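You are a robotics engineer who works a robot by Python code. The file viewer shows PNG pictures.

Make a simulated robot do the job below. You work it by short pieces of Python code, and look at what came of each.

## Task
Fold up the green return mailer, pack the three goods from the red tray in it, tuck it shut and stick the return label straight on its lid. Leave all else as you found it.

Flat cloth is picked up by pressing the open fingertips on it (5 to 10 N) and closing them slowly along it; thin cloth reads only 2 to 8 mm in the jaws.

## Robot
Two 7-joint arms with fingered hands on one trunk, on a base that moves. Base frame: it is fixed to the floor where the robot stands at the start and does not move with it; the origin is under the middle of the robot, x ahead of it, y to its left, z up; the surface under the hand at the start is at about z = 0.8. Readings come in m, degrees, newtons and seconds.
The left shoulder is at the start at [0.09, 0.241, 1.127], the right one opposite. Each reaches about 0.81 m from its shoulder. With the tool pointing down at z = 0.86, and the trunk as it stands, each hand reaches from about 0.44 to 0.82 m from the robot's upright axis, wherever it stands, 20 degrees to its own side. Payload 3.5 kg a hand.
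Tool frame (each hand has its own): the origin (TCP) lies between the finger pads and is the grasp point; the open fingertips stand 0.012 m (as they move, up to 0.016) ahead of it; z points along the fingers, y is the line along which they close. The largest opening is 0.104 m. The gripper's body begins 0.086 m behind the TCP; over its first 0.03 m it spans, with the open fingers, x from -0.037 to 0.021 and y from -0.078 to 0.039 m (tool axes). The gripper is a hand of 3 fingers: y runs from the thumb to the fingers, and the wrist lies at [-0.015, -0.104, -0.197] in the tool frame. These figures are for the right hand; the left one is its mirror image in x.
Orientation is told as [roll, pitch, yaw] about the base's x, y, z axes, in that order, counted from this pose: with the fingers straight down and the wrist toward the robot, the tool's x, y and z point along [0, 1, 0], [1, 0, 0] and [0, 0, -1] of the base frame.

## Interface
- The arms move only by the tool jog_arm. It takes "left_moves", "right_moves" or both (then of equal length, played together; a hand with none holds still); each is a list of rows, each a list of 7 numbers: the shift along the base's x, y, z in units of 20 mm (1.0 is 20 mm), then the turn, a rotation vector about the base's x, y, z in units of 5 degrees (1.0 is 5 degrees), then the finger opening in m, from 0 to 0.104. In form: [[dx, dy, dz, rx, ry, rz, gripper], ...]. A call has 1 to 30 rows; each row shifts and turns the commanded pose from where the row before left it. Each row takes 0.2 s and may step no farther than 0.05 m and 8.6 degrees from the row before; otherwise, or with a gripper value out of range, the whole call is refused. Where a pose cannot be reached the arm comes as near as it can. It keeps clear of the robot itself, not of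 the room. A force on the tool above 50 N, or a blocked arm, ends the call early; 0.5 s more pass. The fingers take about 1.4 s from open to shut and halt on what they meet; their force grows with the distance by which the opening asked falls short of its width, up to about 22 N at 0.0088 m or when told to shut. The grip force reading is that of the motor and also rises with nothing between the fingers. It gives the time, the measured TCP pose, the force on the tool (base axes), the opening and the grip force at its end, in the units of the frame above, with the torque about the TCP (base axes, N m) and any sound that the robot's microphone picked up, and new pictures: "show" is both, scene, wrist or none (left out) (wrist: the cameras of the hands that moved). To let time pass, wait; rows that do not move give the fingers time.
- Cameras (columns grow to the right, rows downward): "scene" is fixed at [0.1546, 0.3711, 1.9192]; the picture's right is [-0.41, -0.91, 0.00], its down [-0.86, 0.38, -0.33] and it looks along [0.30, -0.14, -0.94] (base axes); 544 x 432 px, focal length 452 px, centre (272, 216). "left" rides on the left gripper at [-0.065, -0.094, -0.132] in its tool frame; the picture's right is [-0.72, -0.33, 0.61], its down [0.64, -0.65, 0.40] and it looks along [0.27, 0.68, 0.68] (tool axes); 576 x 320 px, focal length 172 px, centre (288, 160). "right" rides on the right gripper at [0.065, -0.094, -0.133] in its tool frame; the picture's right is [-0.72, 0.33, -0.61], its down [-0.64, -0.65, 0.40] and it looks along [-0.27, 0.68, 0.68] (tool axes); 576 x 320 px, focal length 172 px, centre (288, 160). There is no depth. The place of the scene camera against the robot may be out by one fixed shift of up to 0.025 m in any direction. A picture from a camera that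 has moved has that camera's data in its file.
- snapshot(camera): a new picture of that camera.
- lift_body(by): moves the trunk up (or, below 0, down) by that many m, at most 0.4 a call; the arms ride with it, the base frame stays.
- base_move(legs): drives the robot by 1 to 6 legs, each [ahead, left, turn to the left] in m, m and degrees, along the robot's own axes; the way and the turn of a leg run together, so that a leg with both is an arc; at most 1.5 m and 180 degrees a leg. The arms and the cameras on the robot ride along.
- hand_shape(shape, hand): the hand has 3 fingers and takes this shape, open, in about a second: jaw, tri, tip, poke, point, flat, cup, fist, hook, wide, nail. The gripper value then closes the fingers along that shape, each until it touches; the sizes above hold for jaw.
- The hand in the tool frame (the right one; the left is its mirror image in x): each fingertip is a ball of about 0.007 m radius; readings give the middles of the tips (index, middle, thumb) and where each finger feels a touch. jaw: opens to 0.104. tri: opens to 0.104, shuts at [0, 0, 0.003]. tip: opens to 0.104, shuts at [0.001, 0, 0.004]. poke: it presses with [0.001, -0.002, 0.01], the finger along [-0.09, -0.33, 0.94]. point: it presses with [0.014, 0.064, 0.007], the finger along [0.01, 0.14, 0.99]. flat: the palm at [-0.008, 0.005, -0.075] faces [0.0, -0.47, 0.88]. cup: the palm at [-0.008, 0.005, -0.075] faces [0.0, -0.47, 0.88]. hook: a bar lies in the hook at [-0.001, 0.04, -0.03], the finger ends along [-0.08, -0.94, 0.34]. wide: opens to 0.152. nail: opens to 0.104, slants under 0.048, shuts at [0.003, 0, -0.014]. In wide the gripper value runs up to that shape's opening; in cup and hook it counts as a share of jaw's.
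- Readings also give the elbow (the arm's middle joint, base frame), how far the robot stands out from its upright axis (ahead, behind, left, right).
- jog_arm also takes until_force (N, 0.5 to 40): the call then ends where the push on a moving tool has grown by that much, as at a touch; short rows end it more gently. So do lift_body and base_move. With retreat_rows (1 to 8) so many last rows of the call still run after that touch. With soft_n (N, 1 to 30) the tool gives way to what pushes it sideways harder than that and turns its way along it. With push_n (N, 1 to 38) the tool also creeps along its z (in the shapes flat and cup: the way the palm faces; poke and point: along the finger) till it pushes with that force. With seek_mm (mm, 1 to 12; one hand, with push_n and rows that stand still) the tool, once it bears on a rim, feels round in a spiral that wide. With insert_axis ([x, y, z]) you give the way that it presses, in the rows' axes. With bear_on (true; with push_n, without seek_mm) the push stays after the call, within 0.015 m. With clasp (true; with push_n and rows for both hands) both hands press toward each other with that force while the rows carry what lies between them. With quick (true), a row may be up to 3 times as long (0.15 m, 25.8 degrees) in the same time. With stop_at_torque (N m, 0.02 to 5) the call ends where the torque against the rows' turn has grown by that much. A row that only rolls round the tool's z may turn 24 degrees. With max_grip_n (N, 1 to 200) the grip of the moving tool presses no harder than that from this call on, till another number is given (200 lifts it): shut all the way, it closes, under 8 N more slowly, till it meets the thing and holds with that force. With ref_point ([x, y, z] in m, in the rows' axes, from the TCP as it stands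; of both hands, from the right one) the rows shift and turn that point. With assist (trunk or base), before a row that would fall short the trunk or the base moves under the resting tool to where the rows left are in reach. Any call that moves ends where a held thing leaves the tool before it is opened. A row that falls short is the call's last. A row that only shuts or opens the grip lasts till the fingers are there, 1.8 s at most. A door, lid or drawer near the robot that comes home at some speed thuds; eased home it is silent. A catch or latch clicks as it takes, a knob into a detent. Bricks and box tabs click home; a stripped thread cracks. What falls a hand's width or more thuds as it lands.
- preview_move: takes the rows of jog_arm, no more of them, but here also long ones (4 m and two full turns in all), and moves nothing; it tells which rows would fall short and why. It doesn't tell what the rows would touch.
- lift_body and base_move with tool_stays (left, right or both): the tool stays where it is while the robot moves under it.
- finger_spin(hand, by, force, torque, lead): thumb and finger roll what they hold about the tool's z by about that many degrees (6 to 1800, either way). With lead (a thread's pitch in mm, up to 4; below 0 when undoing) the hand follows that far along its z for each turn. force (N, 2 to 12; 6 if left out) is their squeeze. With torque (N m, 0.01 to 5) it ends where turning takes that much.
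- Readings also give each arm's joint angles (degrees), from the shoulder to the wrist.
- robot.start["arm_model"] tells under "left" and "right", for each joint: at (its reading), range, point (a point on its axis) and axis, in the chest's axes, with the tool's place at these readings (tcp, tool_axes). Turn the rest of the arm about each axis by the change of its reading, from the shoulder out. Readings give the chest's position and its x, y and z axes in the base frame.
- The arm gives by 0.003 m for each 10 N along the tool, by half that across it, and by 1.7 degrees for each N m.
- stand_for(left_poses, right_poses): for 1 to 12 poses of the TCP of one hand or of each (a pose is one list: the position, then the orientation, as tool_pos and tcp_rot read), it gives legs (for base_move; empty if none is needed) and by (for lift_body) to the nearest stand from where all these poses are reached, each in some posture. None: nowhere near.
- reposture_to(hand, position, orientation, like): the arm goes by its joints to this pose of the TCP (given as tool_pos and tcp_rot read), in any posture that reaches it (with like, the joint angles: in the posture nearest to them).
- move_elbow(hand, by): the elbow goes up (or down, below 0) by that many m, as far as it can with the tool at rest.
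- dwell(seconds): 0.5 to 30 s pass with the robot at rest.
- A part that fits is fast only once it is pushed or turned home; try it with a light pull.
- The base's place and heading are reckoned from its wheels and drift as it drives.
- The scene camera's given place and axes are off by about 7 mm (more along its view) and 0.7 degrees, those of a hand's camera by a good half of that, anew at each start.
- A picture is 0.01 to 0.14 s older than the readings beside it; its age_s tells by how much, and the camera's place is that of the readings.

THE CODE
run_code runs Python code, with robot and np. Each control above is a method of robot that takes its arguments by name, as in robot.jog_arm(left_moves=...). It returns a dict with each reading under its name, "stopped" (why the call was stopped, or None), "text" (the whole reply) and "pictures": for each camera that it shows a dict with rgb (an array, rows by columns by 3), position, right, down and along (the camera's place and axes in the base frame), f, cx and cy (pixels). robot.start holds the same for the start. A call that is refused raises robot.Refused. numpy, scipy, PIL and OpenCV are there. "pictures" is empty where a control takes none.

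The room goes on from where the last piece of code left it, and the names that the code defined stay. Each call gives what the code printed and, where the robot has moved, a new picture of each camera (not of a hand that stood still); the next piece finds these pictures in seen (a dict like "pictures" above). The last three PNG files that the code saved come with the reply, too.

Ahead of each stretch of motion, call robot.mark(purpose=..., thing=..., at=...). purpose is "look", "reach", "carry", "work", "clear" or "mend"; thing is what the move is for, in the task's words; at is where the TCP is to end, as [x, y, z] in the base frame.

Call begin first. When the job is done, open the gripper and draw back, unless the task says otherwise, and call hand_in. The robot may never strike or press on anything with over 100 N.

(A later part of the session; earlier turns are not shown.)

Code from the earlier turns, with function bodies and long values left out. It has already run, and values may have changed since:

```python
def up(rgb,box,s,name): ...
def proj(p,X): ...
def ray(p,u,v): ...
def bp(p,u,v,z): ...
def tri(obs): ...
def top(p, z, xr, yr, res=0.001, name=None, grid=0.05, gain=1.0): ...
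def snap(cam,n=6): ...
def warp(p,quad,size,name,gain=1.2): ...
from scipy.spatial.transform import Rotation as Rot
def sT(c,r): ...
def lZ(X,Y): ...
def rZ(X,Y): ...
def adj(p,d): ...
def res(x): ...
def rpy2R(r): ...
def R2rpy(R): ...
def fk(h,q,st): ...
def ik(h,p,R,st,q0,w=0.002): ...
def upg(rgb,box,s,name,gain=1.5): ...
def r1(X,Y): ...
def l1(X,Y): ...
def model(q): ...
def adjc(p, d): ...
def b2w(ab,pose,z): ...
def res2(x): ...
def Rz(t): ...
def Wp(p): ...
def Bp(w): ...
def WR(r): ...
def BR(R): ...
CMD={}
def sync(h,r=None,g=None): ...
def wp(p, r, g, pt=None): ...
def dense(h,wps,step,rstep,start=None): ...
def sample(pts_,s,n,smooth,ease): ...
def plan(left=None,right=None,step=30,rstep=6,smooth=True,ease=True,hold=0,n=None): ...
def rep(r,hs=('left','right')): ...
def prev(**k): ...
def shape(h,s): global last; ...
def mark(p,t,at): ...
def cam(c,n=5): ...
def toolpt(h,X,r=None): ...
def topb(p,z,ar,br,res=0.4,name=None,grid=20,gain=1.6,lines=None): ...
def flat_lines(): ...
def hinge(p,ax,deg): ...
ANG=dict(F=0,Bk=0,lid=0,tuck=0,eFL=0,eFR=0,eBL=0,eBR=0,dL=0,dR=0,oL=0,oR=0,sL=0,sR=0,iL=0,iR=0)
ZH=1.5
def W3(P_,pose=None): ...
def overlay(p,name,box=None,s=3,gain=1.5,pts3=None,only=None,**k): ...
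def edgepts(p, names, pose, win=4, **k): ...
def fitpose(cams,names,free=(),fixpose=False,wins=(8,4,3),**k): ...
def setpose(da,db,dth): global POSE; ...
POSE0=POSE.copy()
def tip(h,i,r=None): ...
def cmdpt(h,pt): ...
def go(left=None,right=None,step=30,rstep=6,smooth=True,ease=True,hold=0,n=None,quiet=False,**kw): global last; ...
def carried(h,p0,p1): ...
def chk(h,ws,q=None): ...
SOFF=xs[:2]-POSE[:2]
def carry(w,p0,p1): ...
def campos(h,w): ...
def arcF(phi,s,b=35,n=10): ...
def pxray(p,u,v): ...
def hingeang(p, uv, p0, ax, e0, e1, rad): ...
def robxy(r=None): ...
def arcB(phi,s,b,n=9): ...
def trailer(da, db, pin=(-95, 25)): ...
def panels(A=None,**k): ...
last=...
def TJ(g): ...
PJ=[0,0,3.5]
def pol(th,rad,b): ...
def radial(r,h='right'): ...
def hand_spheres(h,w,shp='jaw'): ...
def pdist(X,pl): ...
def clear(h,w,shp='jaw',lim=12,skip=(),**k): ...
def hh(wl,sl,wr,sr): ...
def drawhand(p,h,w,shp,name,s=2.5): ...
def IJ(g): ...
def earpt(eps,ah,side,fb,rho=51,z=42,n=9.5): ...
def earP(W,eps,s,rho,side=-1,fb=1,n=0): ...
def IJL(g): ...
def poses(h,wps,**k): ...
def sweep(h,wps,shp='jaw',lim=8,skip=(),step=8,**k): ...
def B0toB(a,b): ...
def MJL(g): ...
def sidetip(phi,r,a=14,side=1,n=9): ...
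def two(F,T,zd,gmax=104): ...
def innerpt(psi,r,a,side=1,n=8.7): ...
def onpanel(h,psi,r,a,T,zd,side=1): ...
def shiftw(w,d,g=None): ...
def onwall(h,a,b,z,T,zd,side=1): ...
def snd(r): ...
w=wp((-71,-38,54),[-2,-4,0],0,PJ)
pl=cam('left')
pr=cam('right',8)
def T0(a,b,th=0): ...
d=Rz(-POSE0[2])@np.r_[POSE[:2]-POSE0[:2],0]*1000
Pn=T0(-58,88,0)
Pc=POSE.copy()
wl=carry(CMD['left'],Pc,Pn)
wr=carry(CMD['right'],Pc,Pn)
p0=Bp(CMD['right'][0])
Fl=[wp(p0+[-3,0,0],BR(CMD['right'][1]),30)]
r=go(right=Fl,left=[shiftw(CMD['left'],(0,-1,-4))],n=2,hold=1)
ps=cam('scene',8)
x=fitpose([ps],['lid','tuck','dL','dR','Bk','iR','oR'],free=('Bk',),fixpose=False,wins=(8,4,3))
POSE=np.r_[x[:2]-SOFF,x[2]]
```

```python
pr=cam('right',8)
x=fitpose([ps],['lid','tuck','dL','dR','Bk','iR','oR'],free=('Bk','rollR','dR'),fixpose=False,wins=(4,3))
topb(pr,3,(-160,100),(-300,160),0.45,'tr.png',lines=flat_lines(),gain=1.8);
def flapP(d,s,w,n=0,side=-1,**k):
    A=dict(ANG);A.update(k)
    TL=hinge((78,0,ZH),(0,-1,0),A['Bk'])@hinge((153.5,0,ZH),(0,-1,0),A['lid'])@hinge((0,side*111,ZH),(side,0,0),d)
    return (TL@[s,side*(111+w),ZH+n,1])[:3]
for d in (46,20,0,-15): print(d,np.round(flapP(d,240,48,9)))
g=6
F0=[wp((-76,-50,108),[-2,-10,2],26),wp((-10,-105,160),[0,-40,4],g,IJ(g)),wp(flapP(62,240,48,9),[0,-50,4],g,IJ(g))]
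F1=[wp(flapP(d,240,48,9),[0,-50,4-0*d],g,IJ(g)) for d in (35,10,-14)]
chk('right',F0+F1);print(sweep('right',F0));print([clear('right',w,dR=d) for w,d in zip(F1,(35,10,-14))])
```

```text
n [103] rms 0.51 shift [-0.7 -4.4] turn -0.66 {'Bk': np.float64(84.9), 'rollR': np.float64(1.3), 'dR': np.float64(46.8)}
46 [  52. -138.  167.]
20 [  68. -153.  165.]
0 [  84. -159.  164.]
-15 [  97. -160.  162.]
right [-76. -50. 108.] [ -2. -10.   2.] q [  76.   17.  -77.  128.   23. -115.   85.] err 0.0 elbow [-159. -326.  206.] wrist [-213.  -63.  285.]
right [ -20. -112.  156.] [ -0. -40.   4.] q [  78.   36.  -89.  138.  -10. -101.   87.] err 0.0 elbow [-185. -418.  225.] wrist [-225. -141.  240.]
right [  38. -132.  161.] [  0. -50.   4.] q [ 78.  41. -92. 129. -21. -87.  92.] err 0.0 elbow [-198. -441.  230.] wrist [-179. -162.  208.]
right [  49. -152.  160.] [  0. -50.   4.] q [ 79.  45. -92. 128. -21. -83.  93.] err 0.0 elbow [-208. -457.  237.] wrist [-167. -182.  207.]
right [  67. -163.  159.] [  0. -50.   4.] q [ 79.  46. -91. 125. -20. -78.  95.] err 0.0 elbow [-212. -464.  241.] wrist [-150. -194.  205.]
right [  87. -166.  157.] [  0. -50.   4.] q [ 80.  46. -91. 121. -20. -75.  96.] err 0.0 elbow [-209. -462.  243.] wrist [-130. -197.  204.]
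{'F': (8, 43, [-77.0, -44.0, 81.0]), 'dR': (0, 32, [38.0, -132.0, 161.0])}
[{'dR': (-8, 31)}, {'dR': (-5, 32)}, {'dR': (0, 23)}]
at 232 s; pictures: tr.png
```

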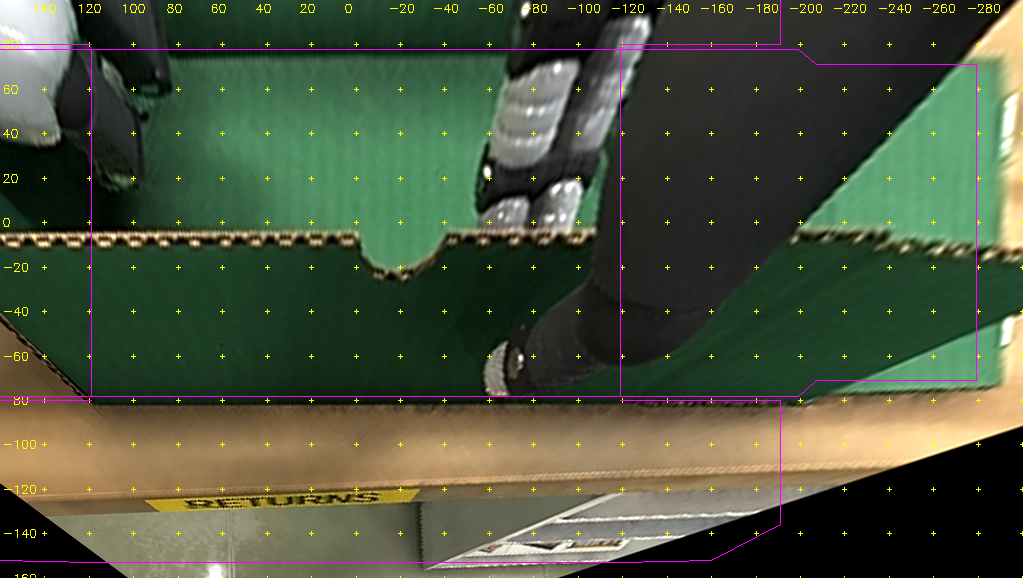

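```python
setpose(-0.5,-2.5,-0.4);ANG.update(Bk=84.9,rollR=1.0,dR=47)
F0=[wp((-76,-50,108),[-2,-10,0],26),wp((-5,-102,158),[0,-42,-8],g,IJ(g)),wp(flapP(60,240,48,9),[0,-52,-14],g,IJ(g))]
F1=[wp(flapP(d,240,48,9),[0,-52,y],g,IJ(g)) for d,y in ((35,-12),(10,-6),(-16,0))]
chk('right',F0+F1);print([clear('right',w,dR=d) for w,d in zip(F1,(35,10,-16))])
mark('reach','right dust flap of the lid',F0[-1])
r=go(right=F0,left=[shiftw(CMD['left'],(0,-1.5,-4))],step=25,rstep=6,quiet=True);print(r['stopped'],r['left_contact_force'],r['right_contact_force'])
mark('work','push the right dust flap back out of the way',F1[-1])
r=go(right=F1,step=11,rstep=5)
ps=cam('scene',8);pr=cam('right')
overlay(ps,'ov.png',box=(0,220,260,432),s=4,dR=-16);overlay(pr,'ovr.png',s=2,gain=1.8,dR=-16)
```

```text
right [-76. -50. 108.] [ -2. -10.  -0.] q [  81.   17.  -82.  127.   27. -115.   92.] err 0.0 elbow [-147. -324.  227.] wrist [-213.  -58.  285.]
right [ -16. -107.  154.] [ -0. -42.  -8.] q [  71.   25.  -85.  132.  -19. -115.   82.] err 0.0 elbow [-177. -364.  185.] wrist [-226.  -92.  230.]
right [  36. -131.  161.] [ -0. -52. -14.] q [  73.   27.  -88.  122.  -28. -110.   86.] err 0.0 elbow [-176. -372.  193.] wrist [-181.  -92.  200.]
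right [  47. -149.  160.] [ -0. -52. -12.] q [  73.   32.  -88.  123.  -26. -105.   88.] err 0.0 elbow [-183. -398.  201.] wrist [-171. -118.  199.]
right [  65. -162.  158.] [ -0. -52.  -6.] q [ 75.  39. -88. 123. -24. -93.  91.] err 0.0 elbow [-195. -430.  214.] wrist [-155. -154.  197.]
right [  88. -166.  156.] [  0. -52.  -0.] q [ 76.  43. -88. 120. -23. -81.  94.] err 0.0 elbow [-203. -450.  226.] wrist [-132. -181.  195.]
[{'dR': (-9, 32)}, {'dR': (-2, 32)}, {'dR': (0, 23)}]
None [-0.2, 1.7, 18.2] [-0.6, -0.4, -0.5]
t 236.9 stopped: None
  left tcp [ 13.7 114.8  18.4] rot [ 36.9  -0.8 -90.9] F [ 0.3  1.8 18.7] T [0.24 0.94 0.16] w 0.0081 gf 15.3 cmd-err [ 1.  -1.  -7.5]
     tips [[10.3, 107.6, 12.4], [23.0, 106.7, 23.9], [16.7, 126.9, 16.0]] elbow [-255.  429.  273.] q [88.0, 50.4, -100.7, 107.2, 66.4, -22.2, -39.8]
  right tcp [  87.8 -167.5  154.3] rot [ -0.3 -52.2  -0.4] F [-1.4  0.3 -0.6] T [-0.02 -0.02  0.01] w 0.0052 gf 0.1 cmd-err [-0.1  1.9  2. ]
     tips [[96.3, -161.2, 160.3], [96.7, -178.3, 159.5], [84.1, -168.3, 143.5]] elbow [-153. -391.  377.] q [115.3, 29.4, -135.9, 119.8, -7.1, -91.0, 129.5]
  > left_touch: [[-0.0062, 0.0017, 0.0032], [0.0113, 0.0024, 0.0018], [0.0008, -0.0067, 0.0029]]
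  > right_touch: [[0.0096, 0.0107, 0.0123], -, -]
  > right joints allow a turn about the tool's z of: [70.0, -90.0]
at 237 s; pictures: scene, right, ov.png, ovr.png
```

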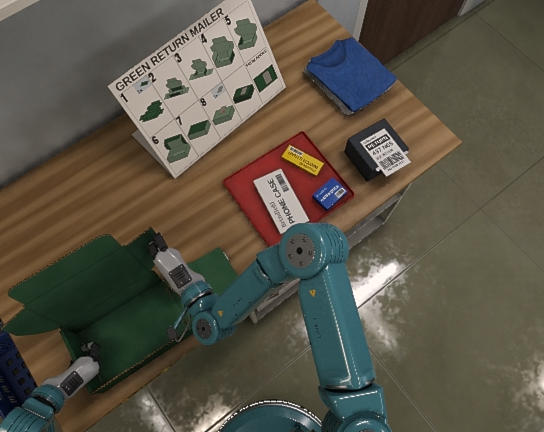

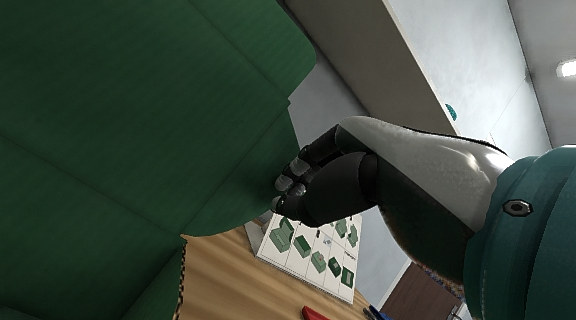

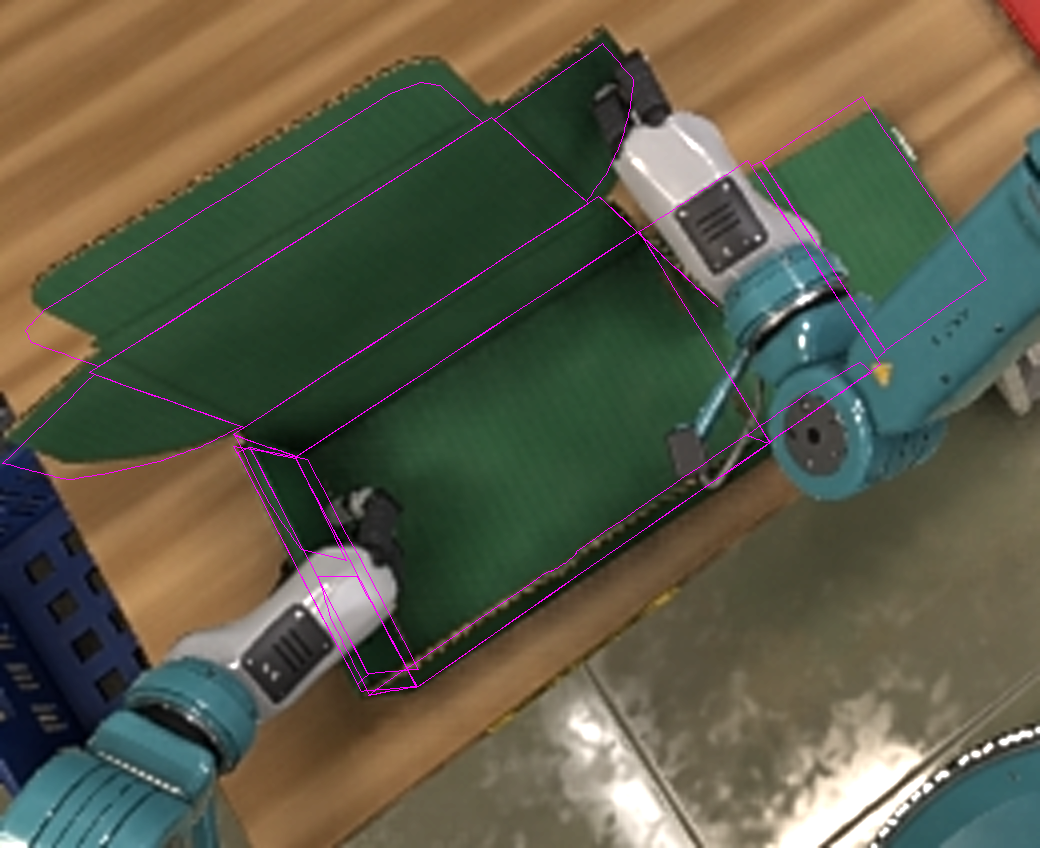

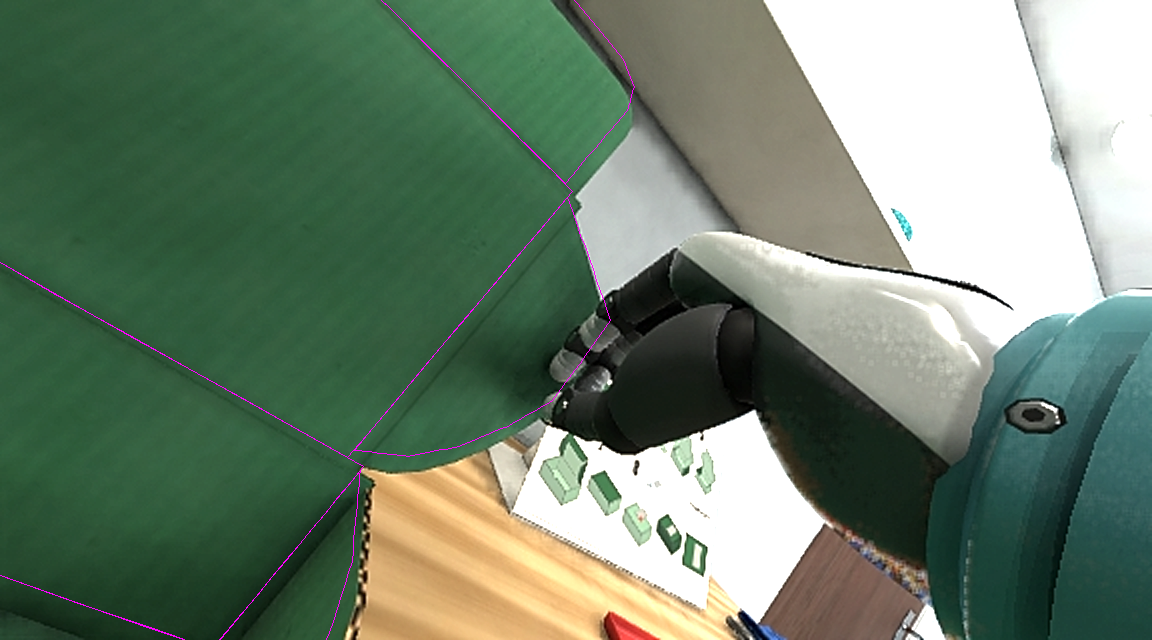

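```python
x=fitpose([ps],['lid','tuck','dL','Bk','iR','oR'],free=('lid',),fixpose=False,wins=(8,4,3),lid=-3,rollR=0.3,dR=-8)
POSE=np.r_[x[:2]-SOFF,x[2]];ANG.update(rollR=0.3)
F2=[wp(flapP(d,238,48,9,lid=-4),[0,-52,y],g,IJ(g)) for d,y in ((-22,5),(-40,14))]
print([np.round(Bp(w[0])) for w in [CMD['right']]+F2])
mark('work','push the right dust flap back out of the way',F2[-1])
r=go(right=F2,step=5,rstep=4,until_force=1.8)
ps=cam('scene',8);pr=cam('right')
overlay(ps,'ov.png',box=(0,200,260,432),s=4,dR=-40,lid=-4);overlay(pr,'ovr.png',s=2,gain=1.8,dR=-40,lid=-4)
```

```text
n [65] rms 0.39 shift [-2.4 -1.8] turn -1.15 {'lid': np.float64(-4.3)}
[array([  93., -163.,  156.]), array([  99., -166.,  152.]), array([ 114., -162.,  150.])]
t 238.4 stopped: None
  left tcp [ 13.  115.7  18.4] rot [ 36.9  -0.8 -89.6] F [-0.3  1.4 18.3] T [0.25 0.93 0.28] w 0.0081 gf 14.9 cmd-err [ 1.  -0.9 -7.5]
     tips [[9.8, 108.4, 12.4], [22.5, 107.7, 23.9], [15.8, 127.8, 16.0]] elbow [-264.  426.  273.] q [88.0, 50.5, -100.5, 107.5, 66.1, -22.5, -39.4]
  right tcp [ 113.9 -161.1  148.5] rot [ -0.2 -52.3  13.8] F [-1.2 -0.4  1.1] T [-0.01  0.02 -0.01] w 0.0052 gf 0.1 cmd-err [ 0.3 -0.5  1.7]
     tips [[120.6, -152.9, 154.5], [125.2, -169.4, 153.7], [110.6, -162.8, 137.7]] elbow [-162. -440.  354.] q [112.5, 39.3, -133.4, 115.2, -22.7, -70.0, 128.7]
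  > left_touch: [[-0.0061, 0.0019, 0.0026], [0.0107, 0.0024, 0.0029], [0.0013, -0.0071, 0.0036]]
  > right_touch: [[0.0104, 0.0104, 0.0116], -, -]
  > right joints allow a turn about the tool's z of: [110.0, -70.0]
at 238 s; pictures: scene, right, ov.png, ovr.png
```

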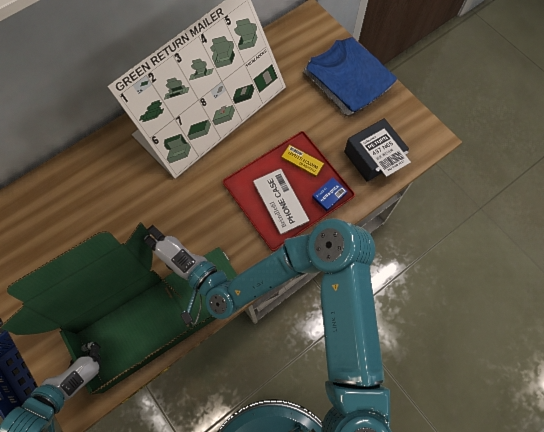

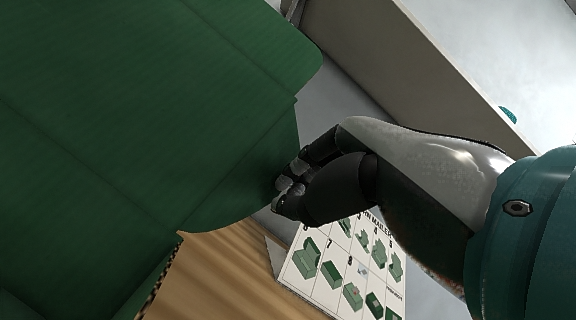

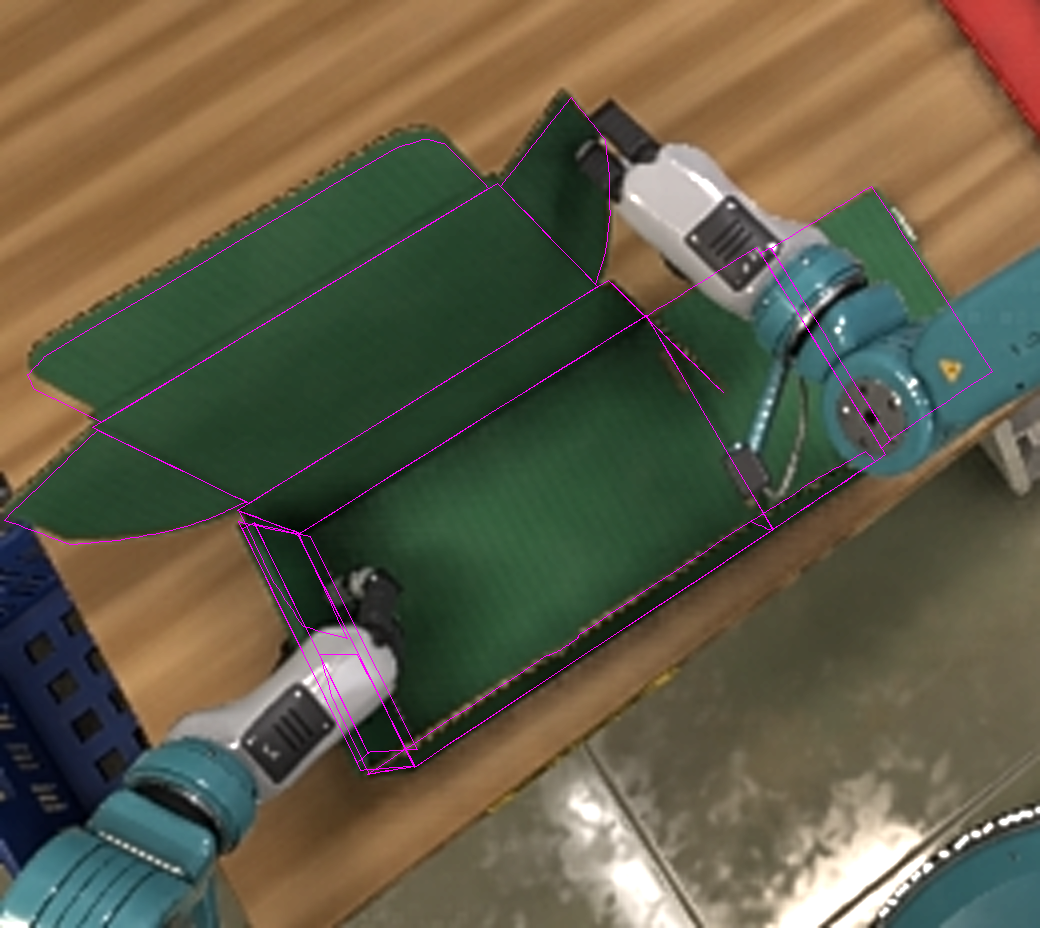

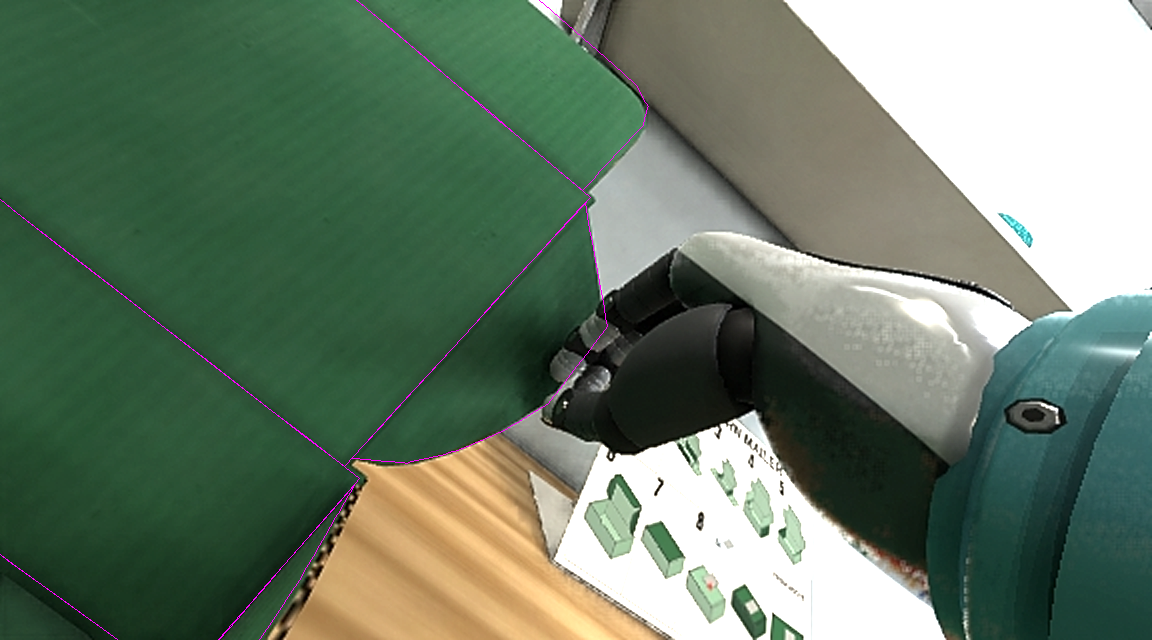

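```python
ANG.update(lid=0,dR=10,rollR=0,eBR=76,F=87)
def rotw(w,pt,ax,deg):
    R=Rot.from_rotvec(np.radians(deg)*(Rz(POSE[2])@np.array(ax,float))).as_matrix();c=Wp(np.array(pt,float));return [R@(w[0]-c)+c,R@w[1],w[2]]
Lflat=list(CMD['left']);Ltilt=rotw(Lflat,(0,122,0),(1,0,0),-7.5)
g=56
U0=[wp((70,-195,150),[0,-50,22],20,IJ(20)),wp((10,-300,110),[-5,-46,55],46,TJ(46)),wp((0,-312,50),[-5,-45,76],g,TJ(g)),wp((0,-300,15),[-5,-46,78],g,TJ(g))]
U1=[wp((0,-260,14),[-5,-46,78],g,TJ(g))]
PH=(20,38,55,72,88)
U2=[wp(sidetip(p,142,0,-1),[-5,-t,78],g,TJ(g)) for p,t in zip(PH,(46,45,38,29,20))]
chk('left',[Ltilt]);chk('right',U0+U1+U2)
print(sweep('right',U0+U1,rollR=6.5,lim=10))
print([clear('right',w,oR=p) for w,p in zip(U2,PH)])
prev(right=U0+U1+U2,step=40,rstep=7)
```

```text
left [ 14. 116.  12.] [ 38.  -8. -90.] q [  85.   52. -101.  105.   83.  -12.  -57.] err 0.0 elbow [-275.  432.  263.] wrist [-95. 244. 159.]
right [  59. -206.  139.] [  0. -50.  22.] q [ 116.   56. -140.  125.  -37.  -58.  130.] err 0.0 elbow [-223. -509.  353.] wrist [-137. -302.  186.]
right [  21. -284.  134.] [ -5. -46.  55.] q [ 128.   80. -147.  118. -100.  -22.  172.] err 19.6 elbow [-331. -571.  335.] wrist [-133. -430.  196.]
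right [   5. -290.   77.] [ -5. -45.  76.] q [ 114.   73. -147.  108. -116.  -40.  172.] err 50.7 elbow [-297. -558.  325.] wrist [-133. -447.  128.]
right [   4. -278.   43.] [ -5. -46.  78.] q [ 106.   66. -147.  101. -117.  -48.  172.] err 47.4 elbow [-266. -541.  314.] wrist [-123. -447.   93.]
right [   4. -238.   42.] [ -5. -46.  78.] q [ 107.   61. -147.  103. -113.  -46.  172.] err 39.2 elbow [-243. -527.  318.] wrist [-111. -415.   99.]
right [   4. -233.   69.] [ -5. -46.  78.] q [ 112.   64. -147.  108. -111.  -41.  172.] err 40.5 elbow [-255. -535.  330.] wrist [-114. -408.  125.]
right [   5. -214.  109.] [ -5. -45.  78.] q [ 121.   65. -147.  115. -107.  -32.  172.] err 39.3 elbow [-264. -540.  349.] wrist [-112. -387.  171.]
right [   5. -182.  137.] [ -5. -38.  78.] q [ 130.   61. -147.  119.  -98.  -19.  172.] err 33.1 elbow [-253. -527.  383.] wrist [-101. -351.  228.]
right [   6. -142.  154.] [ -5. -29.  78.] q [ 106.   60. -105.  107.  -34.   25.  111.] err 0.0 elbow [-231. -517.  332.] wrist [ -35. -325.  276.]
right [   6. -101.  158.] [ -5. -20.  78.] q [ 119.   49. -116.  107.  -47.   22.  132.] err 0.0 elbow [-196. -477.  380.] wrist [ -30. -263.  308.]
{'dR': (-1, 16, [110.0, -164.0, 149.0]), 'table': (6, 43, [4.0, -275.0, 42.0]), 'iR': (4, 39, [4.0, -238.0, 42.0])}
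[{'iR': (-8, 40)}, {'iR': (-2, 40)}, {'iR': (-1, 43)}, {'iR': (-1, 43)}, {'iR': (-1, 43)}]
17 rows: every row is in reach
right fingertips at the last pose, as now bent (base frame): [[0.418, 0.546, 0.956], [0.435, 0.545, 0.957], [0.423, 0.526, 0.95]]
at 238 s; pictures: scene
```

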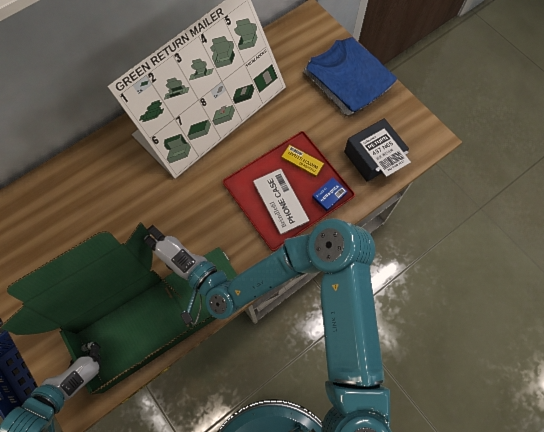

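```python
mark('reach','right side panel of the mailer',U0[-1])
r=go(right=U0,left=[Ltilt],step=30,rstep=6)
ps=cam('scene',8);pr=cam('right')
x=fitpose([ps],['lid','tuck','dL','dR','Bk','iR','oR'],free=('rollR','dR'),fixpose=True,wins=(14,8,4,3),rollR=6)
overlay(ps,'ov.png',box=(0,200,300,432),s=3.5,rollR=x[3],dR=x[4]);overlay(pr,'ovr.png',s=2,gain=1.8,rollR=x[3],dR=x[4])
```

```text
t 241.2 stopped: None
  left tcp [ 13.4 117.   19.4] rot [ 36.9  -4.8 -90.1] F [ 0.9  2.1 16.7] T [0.21 0.94 0.16] w 0.0082 gf 15.2 cmd-err [ 0.7 -0.8 -7.7]
     tips [[10.0, 109.4, 13.9], [22.8, 109.4, 25.4], [16.3, 128.9, 16.2]] elbow [-267.  430.  277.] q [89.0, 51.6, -103.2, 106.4, 73.8, -16.3, -45.7]
  right tcp [  30.7 -265.9  134.3] rot [ -4.  -47.7  44.1] F [-0.1  0.  -0.8] T [ 0.    0.02 -0.01] w 0.0415 gf 0.0 cmd-err [-26.3 -12.  -91.7]
     tips [[42.7, -246.3, 152.3], [53.5, -259.2, 153.2], [18.6, -279.0, 111.6]] elbow [-326. -569.  310.] q [99.2, 80.1, -115.7, 116.3, -96.7, -19.3, 171.1]
  > left_touch: [[-0.0057, 0.0023, 0.0028], [0.0108, 0.002, 0.0023], [0.0005, -0.007, 0.0016]]
  > right hand out of reach, approached as far as the arm can: row 7 (row 7: joint 7 at its end (1 is at the shoulder); short by 0.014 m and 6.0 degrees)
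  > left joints allow a turn about the tool's z of: [220.0, -100.0]
  > right joints allow a turn about the tool's z of: [0.0, 0.0]
n [100] rms 1.34 shift [ 0. -0.] turn -0.00 {'rollR': np.float64(3.9), 'dR': np.float64(-5.7)}
at 241 s; pictures: scene, right, left, ov.png, ovr.png
```

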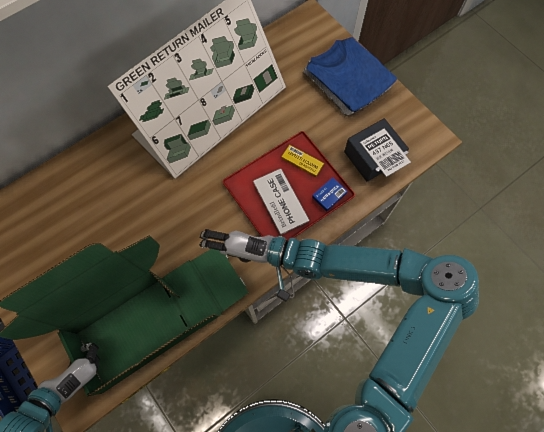

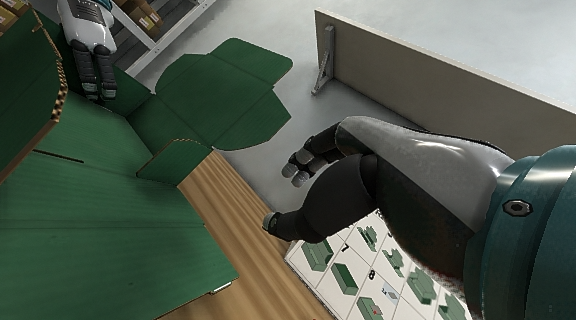

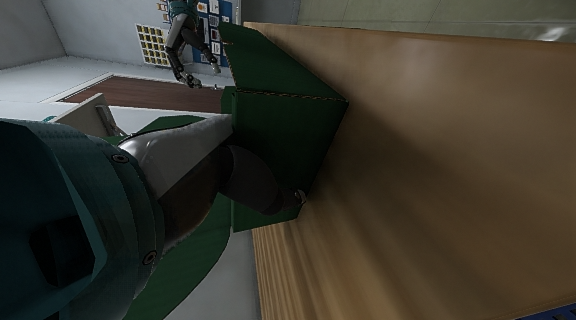

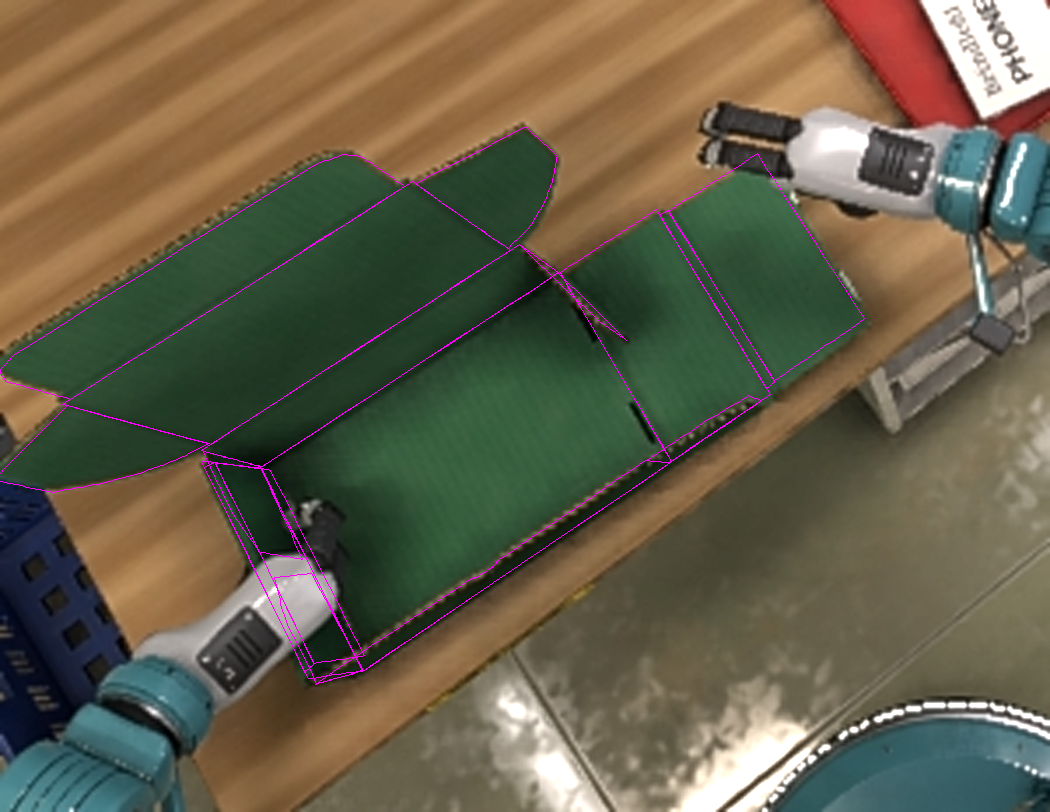

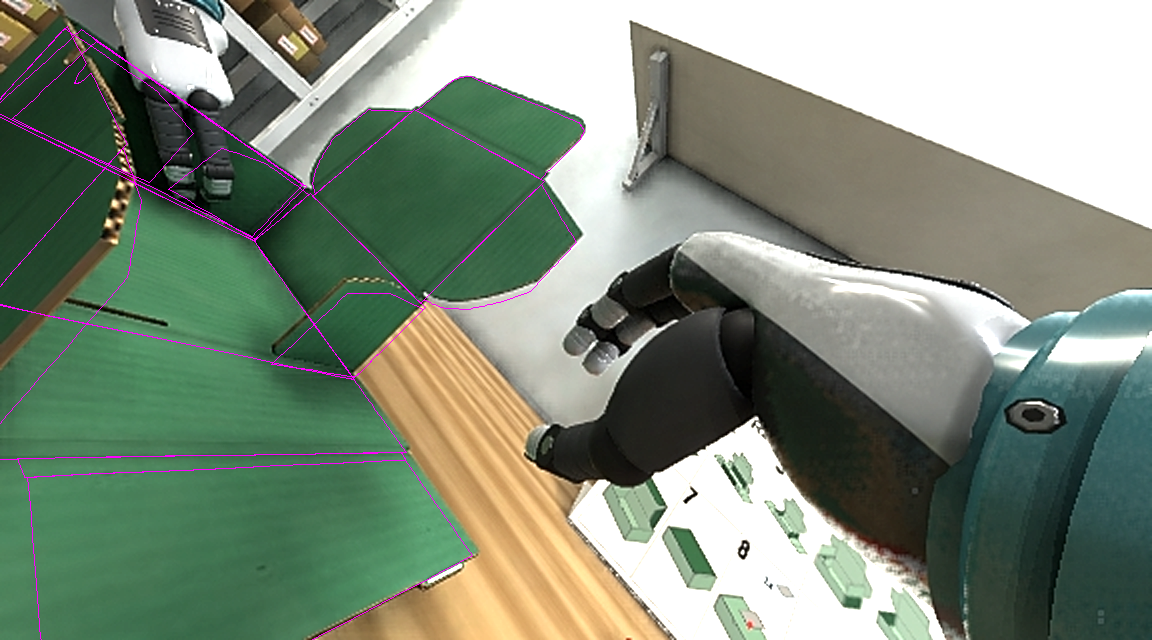

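```python
ANG.update(dR=-3,eBR=80)
sync('right',last,0.046)
fr=4.0/7.5;CMD['left']=rotw(Lflat,(0,122,0),(1,0,0),-4.0)
q0=np.array(last['right_joint angles'])
def jsweep(h,q0,q1,g=0.046,**k):
    o=[]
    for t in np.linspace(0,1,11):
        p,R,_=fk(h,q0+(q1-q0)*t,last);o.append((np.round(Bp(p)).tolist(),clear(h,[p,R,g],lim=25,**k)))
    return o
for tgt in (wp((0,-315,75),[-5,-45,76],56,TJ(56)),wp((0,-325,110),[-5,-45,72],56,TJ(56))):
  for qs in ([60,60,-60,100,120,-40,-60],[80,75,-95,105,130,-10,-60],[30,45,-20,100,110,-50,-60]):
    q1,e=ik('right',tgt[0],tgt[1],last,np.array(qs,float),w=0.02);print(np.round(q1),round(e,1))
    for l in jsweep('right',q0,q1,rollR=4)[1:-1]: print('   ',l)
```

```text
[ 37.  65. -33.  87. 153. -57. -96.] 0.0
    ([75.0, -301.0, 146.0], {})
    ([109.0, -346.0, 141.0], {})
    ([124.0, -392.0, 117.0], {})
    ([119.0, -426.0, 78.0], {})
    ([95.0, -438.0, 35.0], {'table': (17, 43)})
    ([60.0, -425.0, 1.0], {'table': (-11, 43)})
    ([26.0, -392.0, -14.0], {'table': (-27, 23)})
    ([3.0, -349.0, -2.0], {'iR': (24, 18), 'table': (-16, 43)})
    ([-5.0, -309.0, 37.0], {'iR': (8, 23), 'table': (14, 43)})
[  48.   70.  -52.   87.  164.  -54. -104.] 0.0
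    ([74.0, -307.0, 139.0], {})
    ([103.0, -357.0, 128.0], {})
    ([113.0, -407.0, 98.0], {})
    ([101.0, -442.0, 57.0], {})
    ([72.0, -453.0, 16.0], {'table': (0, 43)})
    ([35.0, -438.0, -15.0], {'table': (-29, 23)})
    ([2.0, -402.0, -24.0], {'table': (-39, 23)})
    ([-17.0, -356.0, -8.0], {'table': (-22, 43)})
    ([-16.0, -313.0, 35.0], {'iR': (7, 23), 'table': (12, 43)})
[ 26.  48.  -4.  87. 126. -70. -80.] 0.0
    ([81.0, -282.0, 167.0], {})
    ([124.0, -312.0, 185.0], {})
    ([153.0, -349.0, 179.0], {})
    ([162.0, -380.0, 149.0], {})
    ([150.0, -396.0, 104.0], {})
    ([122.0, -388.0, 58.0], {})
    ([85.0, -361.0, 29.0], {'table': (15, 43)})
    ([49.0, -326.0, 25.0], {'iR': (11, 22), 'table': (10, 43)})
    ([22.0, -297.0, 51.0], {'iR': (20, 32)})
[ 36.  71. -33.  93. 157. -51. -94.] 0.0
    ([72.0, -302.0, 145.0], {})
    ([102.0, -346.0, 140.0], {})
    ([114.0, -390.0, 117.0], {})
    ([108.0, -422.0, 83.0], {})
    ([85.0, -433.0, 46.0], {})
    ([54.0, -422.0, 19.0], {'table': (5, 43)})
    ([24.0, -392.0, 11.0], {'table': (-2, 43)})
    ([3.0, -353.0, 27.0], {'table': (11, 43)})
    ([-3.0, -318.0, 70.0], {})
[ 45.  75. -45.  93. 164. -50. -99.] 0.1
    ([71.0, -305.0, 141.0], {})
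    ([99.0, -354.0, 132.0], {})
    ([108.0, -400.0, 107.0], {})
    ([97.0, -432.0, 71.0], {})
    ([71.0, -443.0, 35.0], {'table': (17, 43)})
    ([38.0, -430.0, 9.0], {'table': (-3, 43)})
    ([9.0, -398.0, 4.0], {'table': (-8, 23)})
    ([-8.0, -357.0, 24.0], {'table': (8, 43)})
    ([-9.0, -320.0, 69.0], {})
[ 24.  51.   0.  93. 125. -66. -73.] 0.0
    ([78.0, -280.0, 169.0], {})
    ([119.0, -307.0, 188.0], {})
    ([146.0, -340.0, 185.0], {})
    ([156.0, -369.0, 161.0], {})
    ([147.0, -383.0, 122.0], {})
    ([122.0, -378.0, 83.0], {})
    ([89.0, -355.0, 59.0], {})
    ([55.0, -326.0, 58.0], {})
    ([27.0, -304.0, 86.0], {})
at 241 s; pictures: none, as the robot has not moved
```

```python
res=[]
for o in ([-5,-45,60],[-5,-35,60],[-5,-30,70],[-5,-40,72],[5,-35,60],[-5,-45,45],[0,-35,50]):
  for z in (110,):
    tgt=wp((5,-310,z),o,50,TJ(50))
    for qs in ([30,45,-20,100,100,-50,-40],[45,60,-40,105,110,-35,-50],[60,70,-60,105,100,-20,-40],[80,75,-85,110,90,-10,-30],[20,45,0,100,90,-60,-30]):
        q1,e=ik('right',tgt[0],tgt[1],last,np.array(qs,float),w=0.02)
        if e>1: continue
        P=np.array([Bp(fk('right',q0+(q1-q0)*t,last)[0]) for t in np.linspace(0,1,21)])
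        res.append((round(np.linalg.norm(np.diff(P,axis=0),axis=1).sum()),round(P[:,2].min()),round(P[:,0].max()),round(P[:,1].max()),o,np.round(q1).tolist(),tgt))
for x_ in sorted(res,key=lambda t:t[0])[:14]: print(x_[:6])
```

```text
(158, 77, 39, -266, [-5, -45, 45], [81.0, 86.0, -94.0, 117.0, 61.0, 14.0, 12.0])
(159, 92, 73, -266, [-5, -45, 45], [4.0, 65.0, -1.0, 117.0, 112.0, -17.0, -52.0])
(159, 91, 72, -266, [-5, -45, 45], [4.0, 66.0, -2.0, 117.0, 114.0, -16.0, -53.0])
(233, 121, 107, -240, [-5, -45, 45], [7.0, 46.0, 10.0, 117.0, 92.0, -37.0, -42.0])
(249, 76, 87, -266, [0, -35, 50], [31.0, 76.0, -28.0, 110.0, 125.0, -25.0, -54.0])
(256, 69, 79, -266, [0, -35, 50], [42.0, 79.0, -42.0, 110.0, 135.0, -21.0, -62.0])
(266, 64, 74, -266, [0, -35, 50], [59.0, 82.0, -62.0, 110.0, 145.0, -19.0, -70.0])
(282, 102, 125, -266, [0, -35, 50], [19.0, 56.0, -1.0, 110.0, 100.0, -45.0, -40.0])
(287, 129, 120, -225, [-5, -45, 45], [10.0, 37.0, 15.0, 117.0, 87.0, -47.0, -43.0])
(307, 68, 102, -266, [-5, -35, 60], [29.0, 72.0, -23.0, 107.0, 127.0, -35.0, -63.0])
(315, 59, 91, -266, [-5, -35, 60], [40.0, 77.0, -38.0, 107.0, 138.0, -30.0, -71.0])
(325, 64, 118, -266, [-5, -45, 60], [15.0, 59.0, -2.0, 104.0, 127.0, -42.0, -70.0])
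(326, 58, 112, -266, [-5, -45, 60], [16.0, 62.0, -5.0, 104.0, 132.0, -39.0, -73.0])
(326, 52, 84, -266, [-5, -35, 60], [59.0, 80.0, -60.0, 107.0, 149.0, -27.0, -80.0])
at 241 s; pictures: none, as the robot has not moved
```

```python
import inspect
print(POSE, ANG)
def showw(w):
    return w
print(U0); print(U1); print(U2); print(Lflat); print(Ltilt); print(CMD)
s=robot.snapshot(camera='scene')
print(s.keys())
```

```text
[0.39899561 0.63372622 0.17474602] {'F': 87, 'Bk': 84.9, 'lid': 0, 'tuck': 0, 'eFL': 90, 'eFR': 0, 'eBL': 90, 'eBR': 80, 'dL': 0, 'dR': -3, 'oL': 90, 'oR': 0, 'sL': 90, 'sR': 0, 'iL': 90, 'iR': 0, 'tilt': 0, 'rear': 0, 'rollR': 0}
[[array([0.49320079, 0.44139412, 0.93834398]), array([[-5.30099968e-01,  5.45042210e-01,  6.49556012e-01],
       [ 8.47935153e-01,  3.40741692e-01,  4.06080135e-01],
       [ 2.77555756e-17,  7.66044443e-01, -6.42787610e-01]]), 0.02], [array([0.46880555, 0.35739937, 0.93351591]), array([[-0.87646494,  0.29344115,  0.38170867],
       [ 0.47764391,  0.62963684,  0.61271017],
       [-0.06054347,  0.7193398 , -0.69201499]]), 0.046], [array([0.45457723, 0.34942932, 0.87671554]), array([[-0.98949692,  0.04917496,  0.13593256],
       [ 0.13075847,  0.7053948 ,  0.69664941],
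       [-0.06162842,  0.70710678, -0.70441603]]), 0.056], [array([0.45167252, 0.36080109, 0.84211261]), array([[-0.99342057,  0.02409529,  0.11195975],
       [ 0.0972114 ,  0.69424035,  0.71314814],
       [-0.06054347,  0.7193398 , -0.69201499]]), 0.056]]
[[array([0.4447182 , 0.40019192, 0.84111261]), array([[-0.99342057,  0.02409529,  0.11195975],
       [ 0.0972114 ,  0.69424035,  0.71314814],
       [-0.06054347,  0.7193398 , -0.69201499]]), 0.056]]
[[array([0.44393836, 0.40460907, 0.86872223]), array([[-0.99342057,  0.02409529,  0.11195975],
       [ 0.0972114 ,  0.69424035,  0.71314814],
       [-0.06054347,  0.7193398 , -0.69201499]]), 0.056], [array([0.44063844, 0.4238728 , 0.90854737]), array([[-0.99345755,  0.02452708,  0.11153704],
       [ 0.09614587,  0.70668127,  0.70096901],
       [-0.06162842,  0.70710678, -0.70441603]]), 0.056], [array([0.43577202, 0.45519872, 0.93636842]), array([[-0.993734  ,  0.02733336,  0.10837719],
       [ 0.08818068,  0.78753656,  0.6099265 ],
       [-0.06867966,  0.61566148, -0.78501213]]), 0.056], [array([0.42956723, 0.49448856, 0.95309349]), array([[-0.99412959,  0.03033752,  0.10385567],
       [ 0.07678305,  0.8740934 ,  0.47965101],
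       [-0.07622813,  0.48480962, -0.87129152]]), 0.056], [array([0.42297042, 0.53512725, 0.95754947]), array([[-0.99456126,  0.03259468,  0.09892164],
       [ 0.06434562,  0.93912715,  0.33749049],
       [-0.08189961,  0.34202014, -0.93611681]]), 0.056]]
[array([0.39284911, 0.74921745, 0.81037282]), array([[ 0.77492021,  0.16856228,  0.60916781],
       [ 0.1434401 , -0.98553649,  0.09023727],
       [ 0.61556771,  0.01745241, -0.78789074]]), 0.0]
[array([0.39259167, 0.75067568, 0.81121946]), array([[ 0.76096083,  0.1666791 ,  0.62702208],
       [ 0.22250917, -0.97486974, -0.01089331],
       [ 0.60944917,  0.14780754, -0.77892531]]), 0.0]
{'left': [array([0.3927142 , 0.74998162, 0.81084851]), array([[ 0.76745754,  0.16792718,  0.61871591],
       [ 0.18571033, -0.98193916,  0.03615469],
       [ 0.61361274,  0.08715474, -0.78478243]]), 0.0], 'right': [array([0.4755, 0.3772, 0.9338]), array([[-0.77781509,  0.39463593,  0.48914841],
       [ 0.62673732,  0.54516816,  0.55676926],
       [-0.04694698,  0.73963109, -0.67137309]]), 0.046]}
dict_keys(['stopped', 'text', 'taken', 'pictures'])
at 241 s; pictures: none, as the robot has not moved
```

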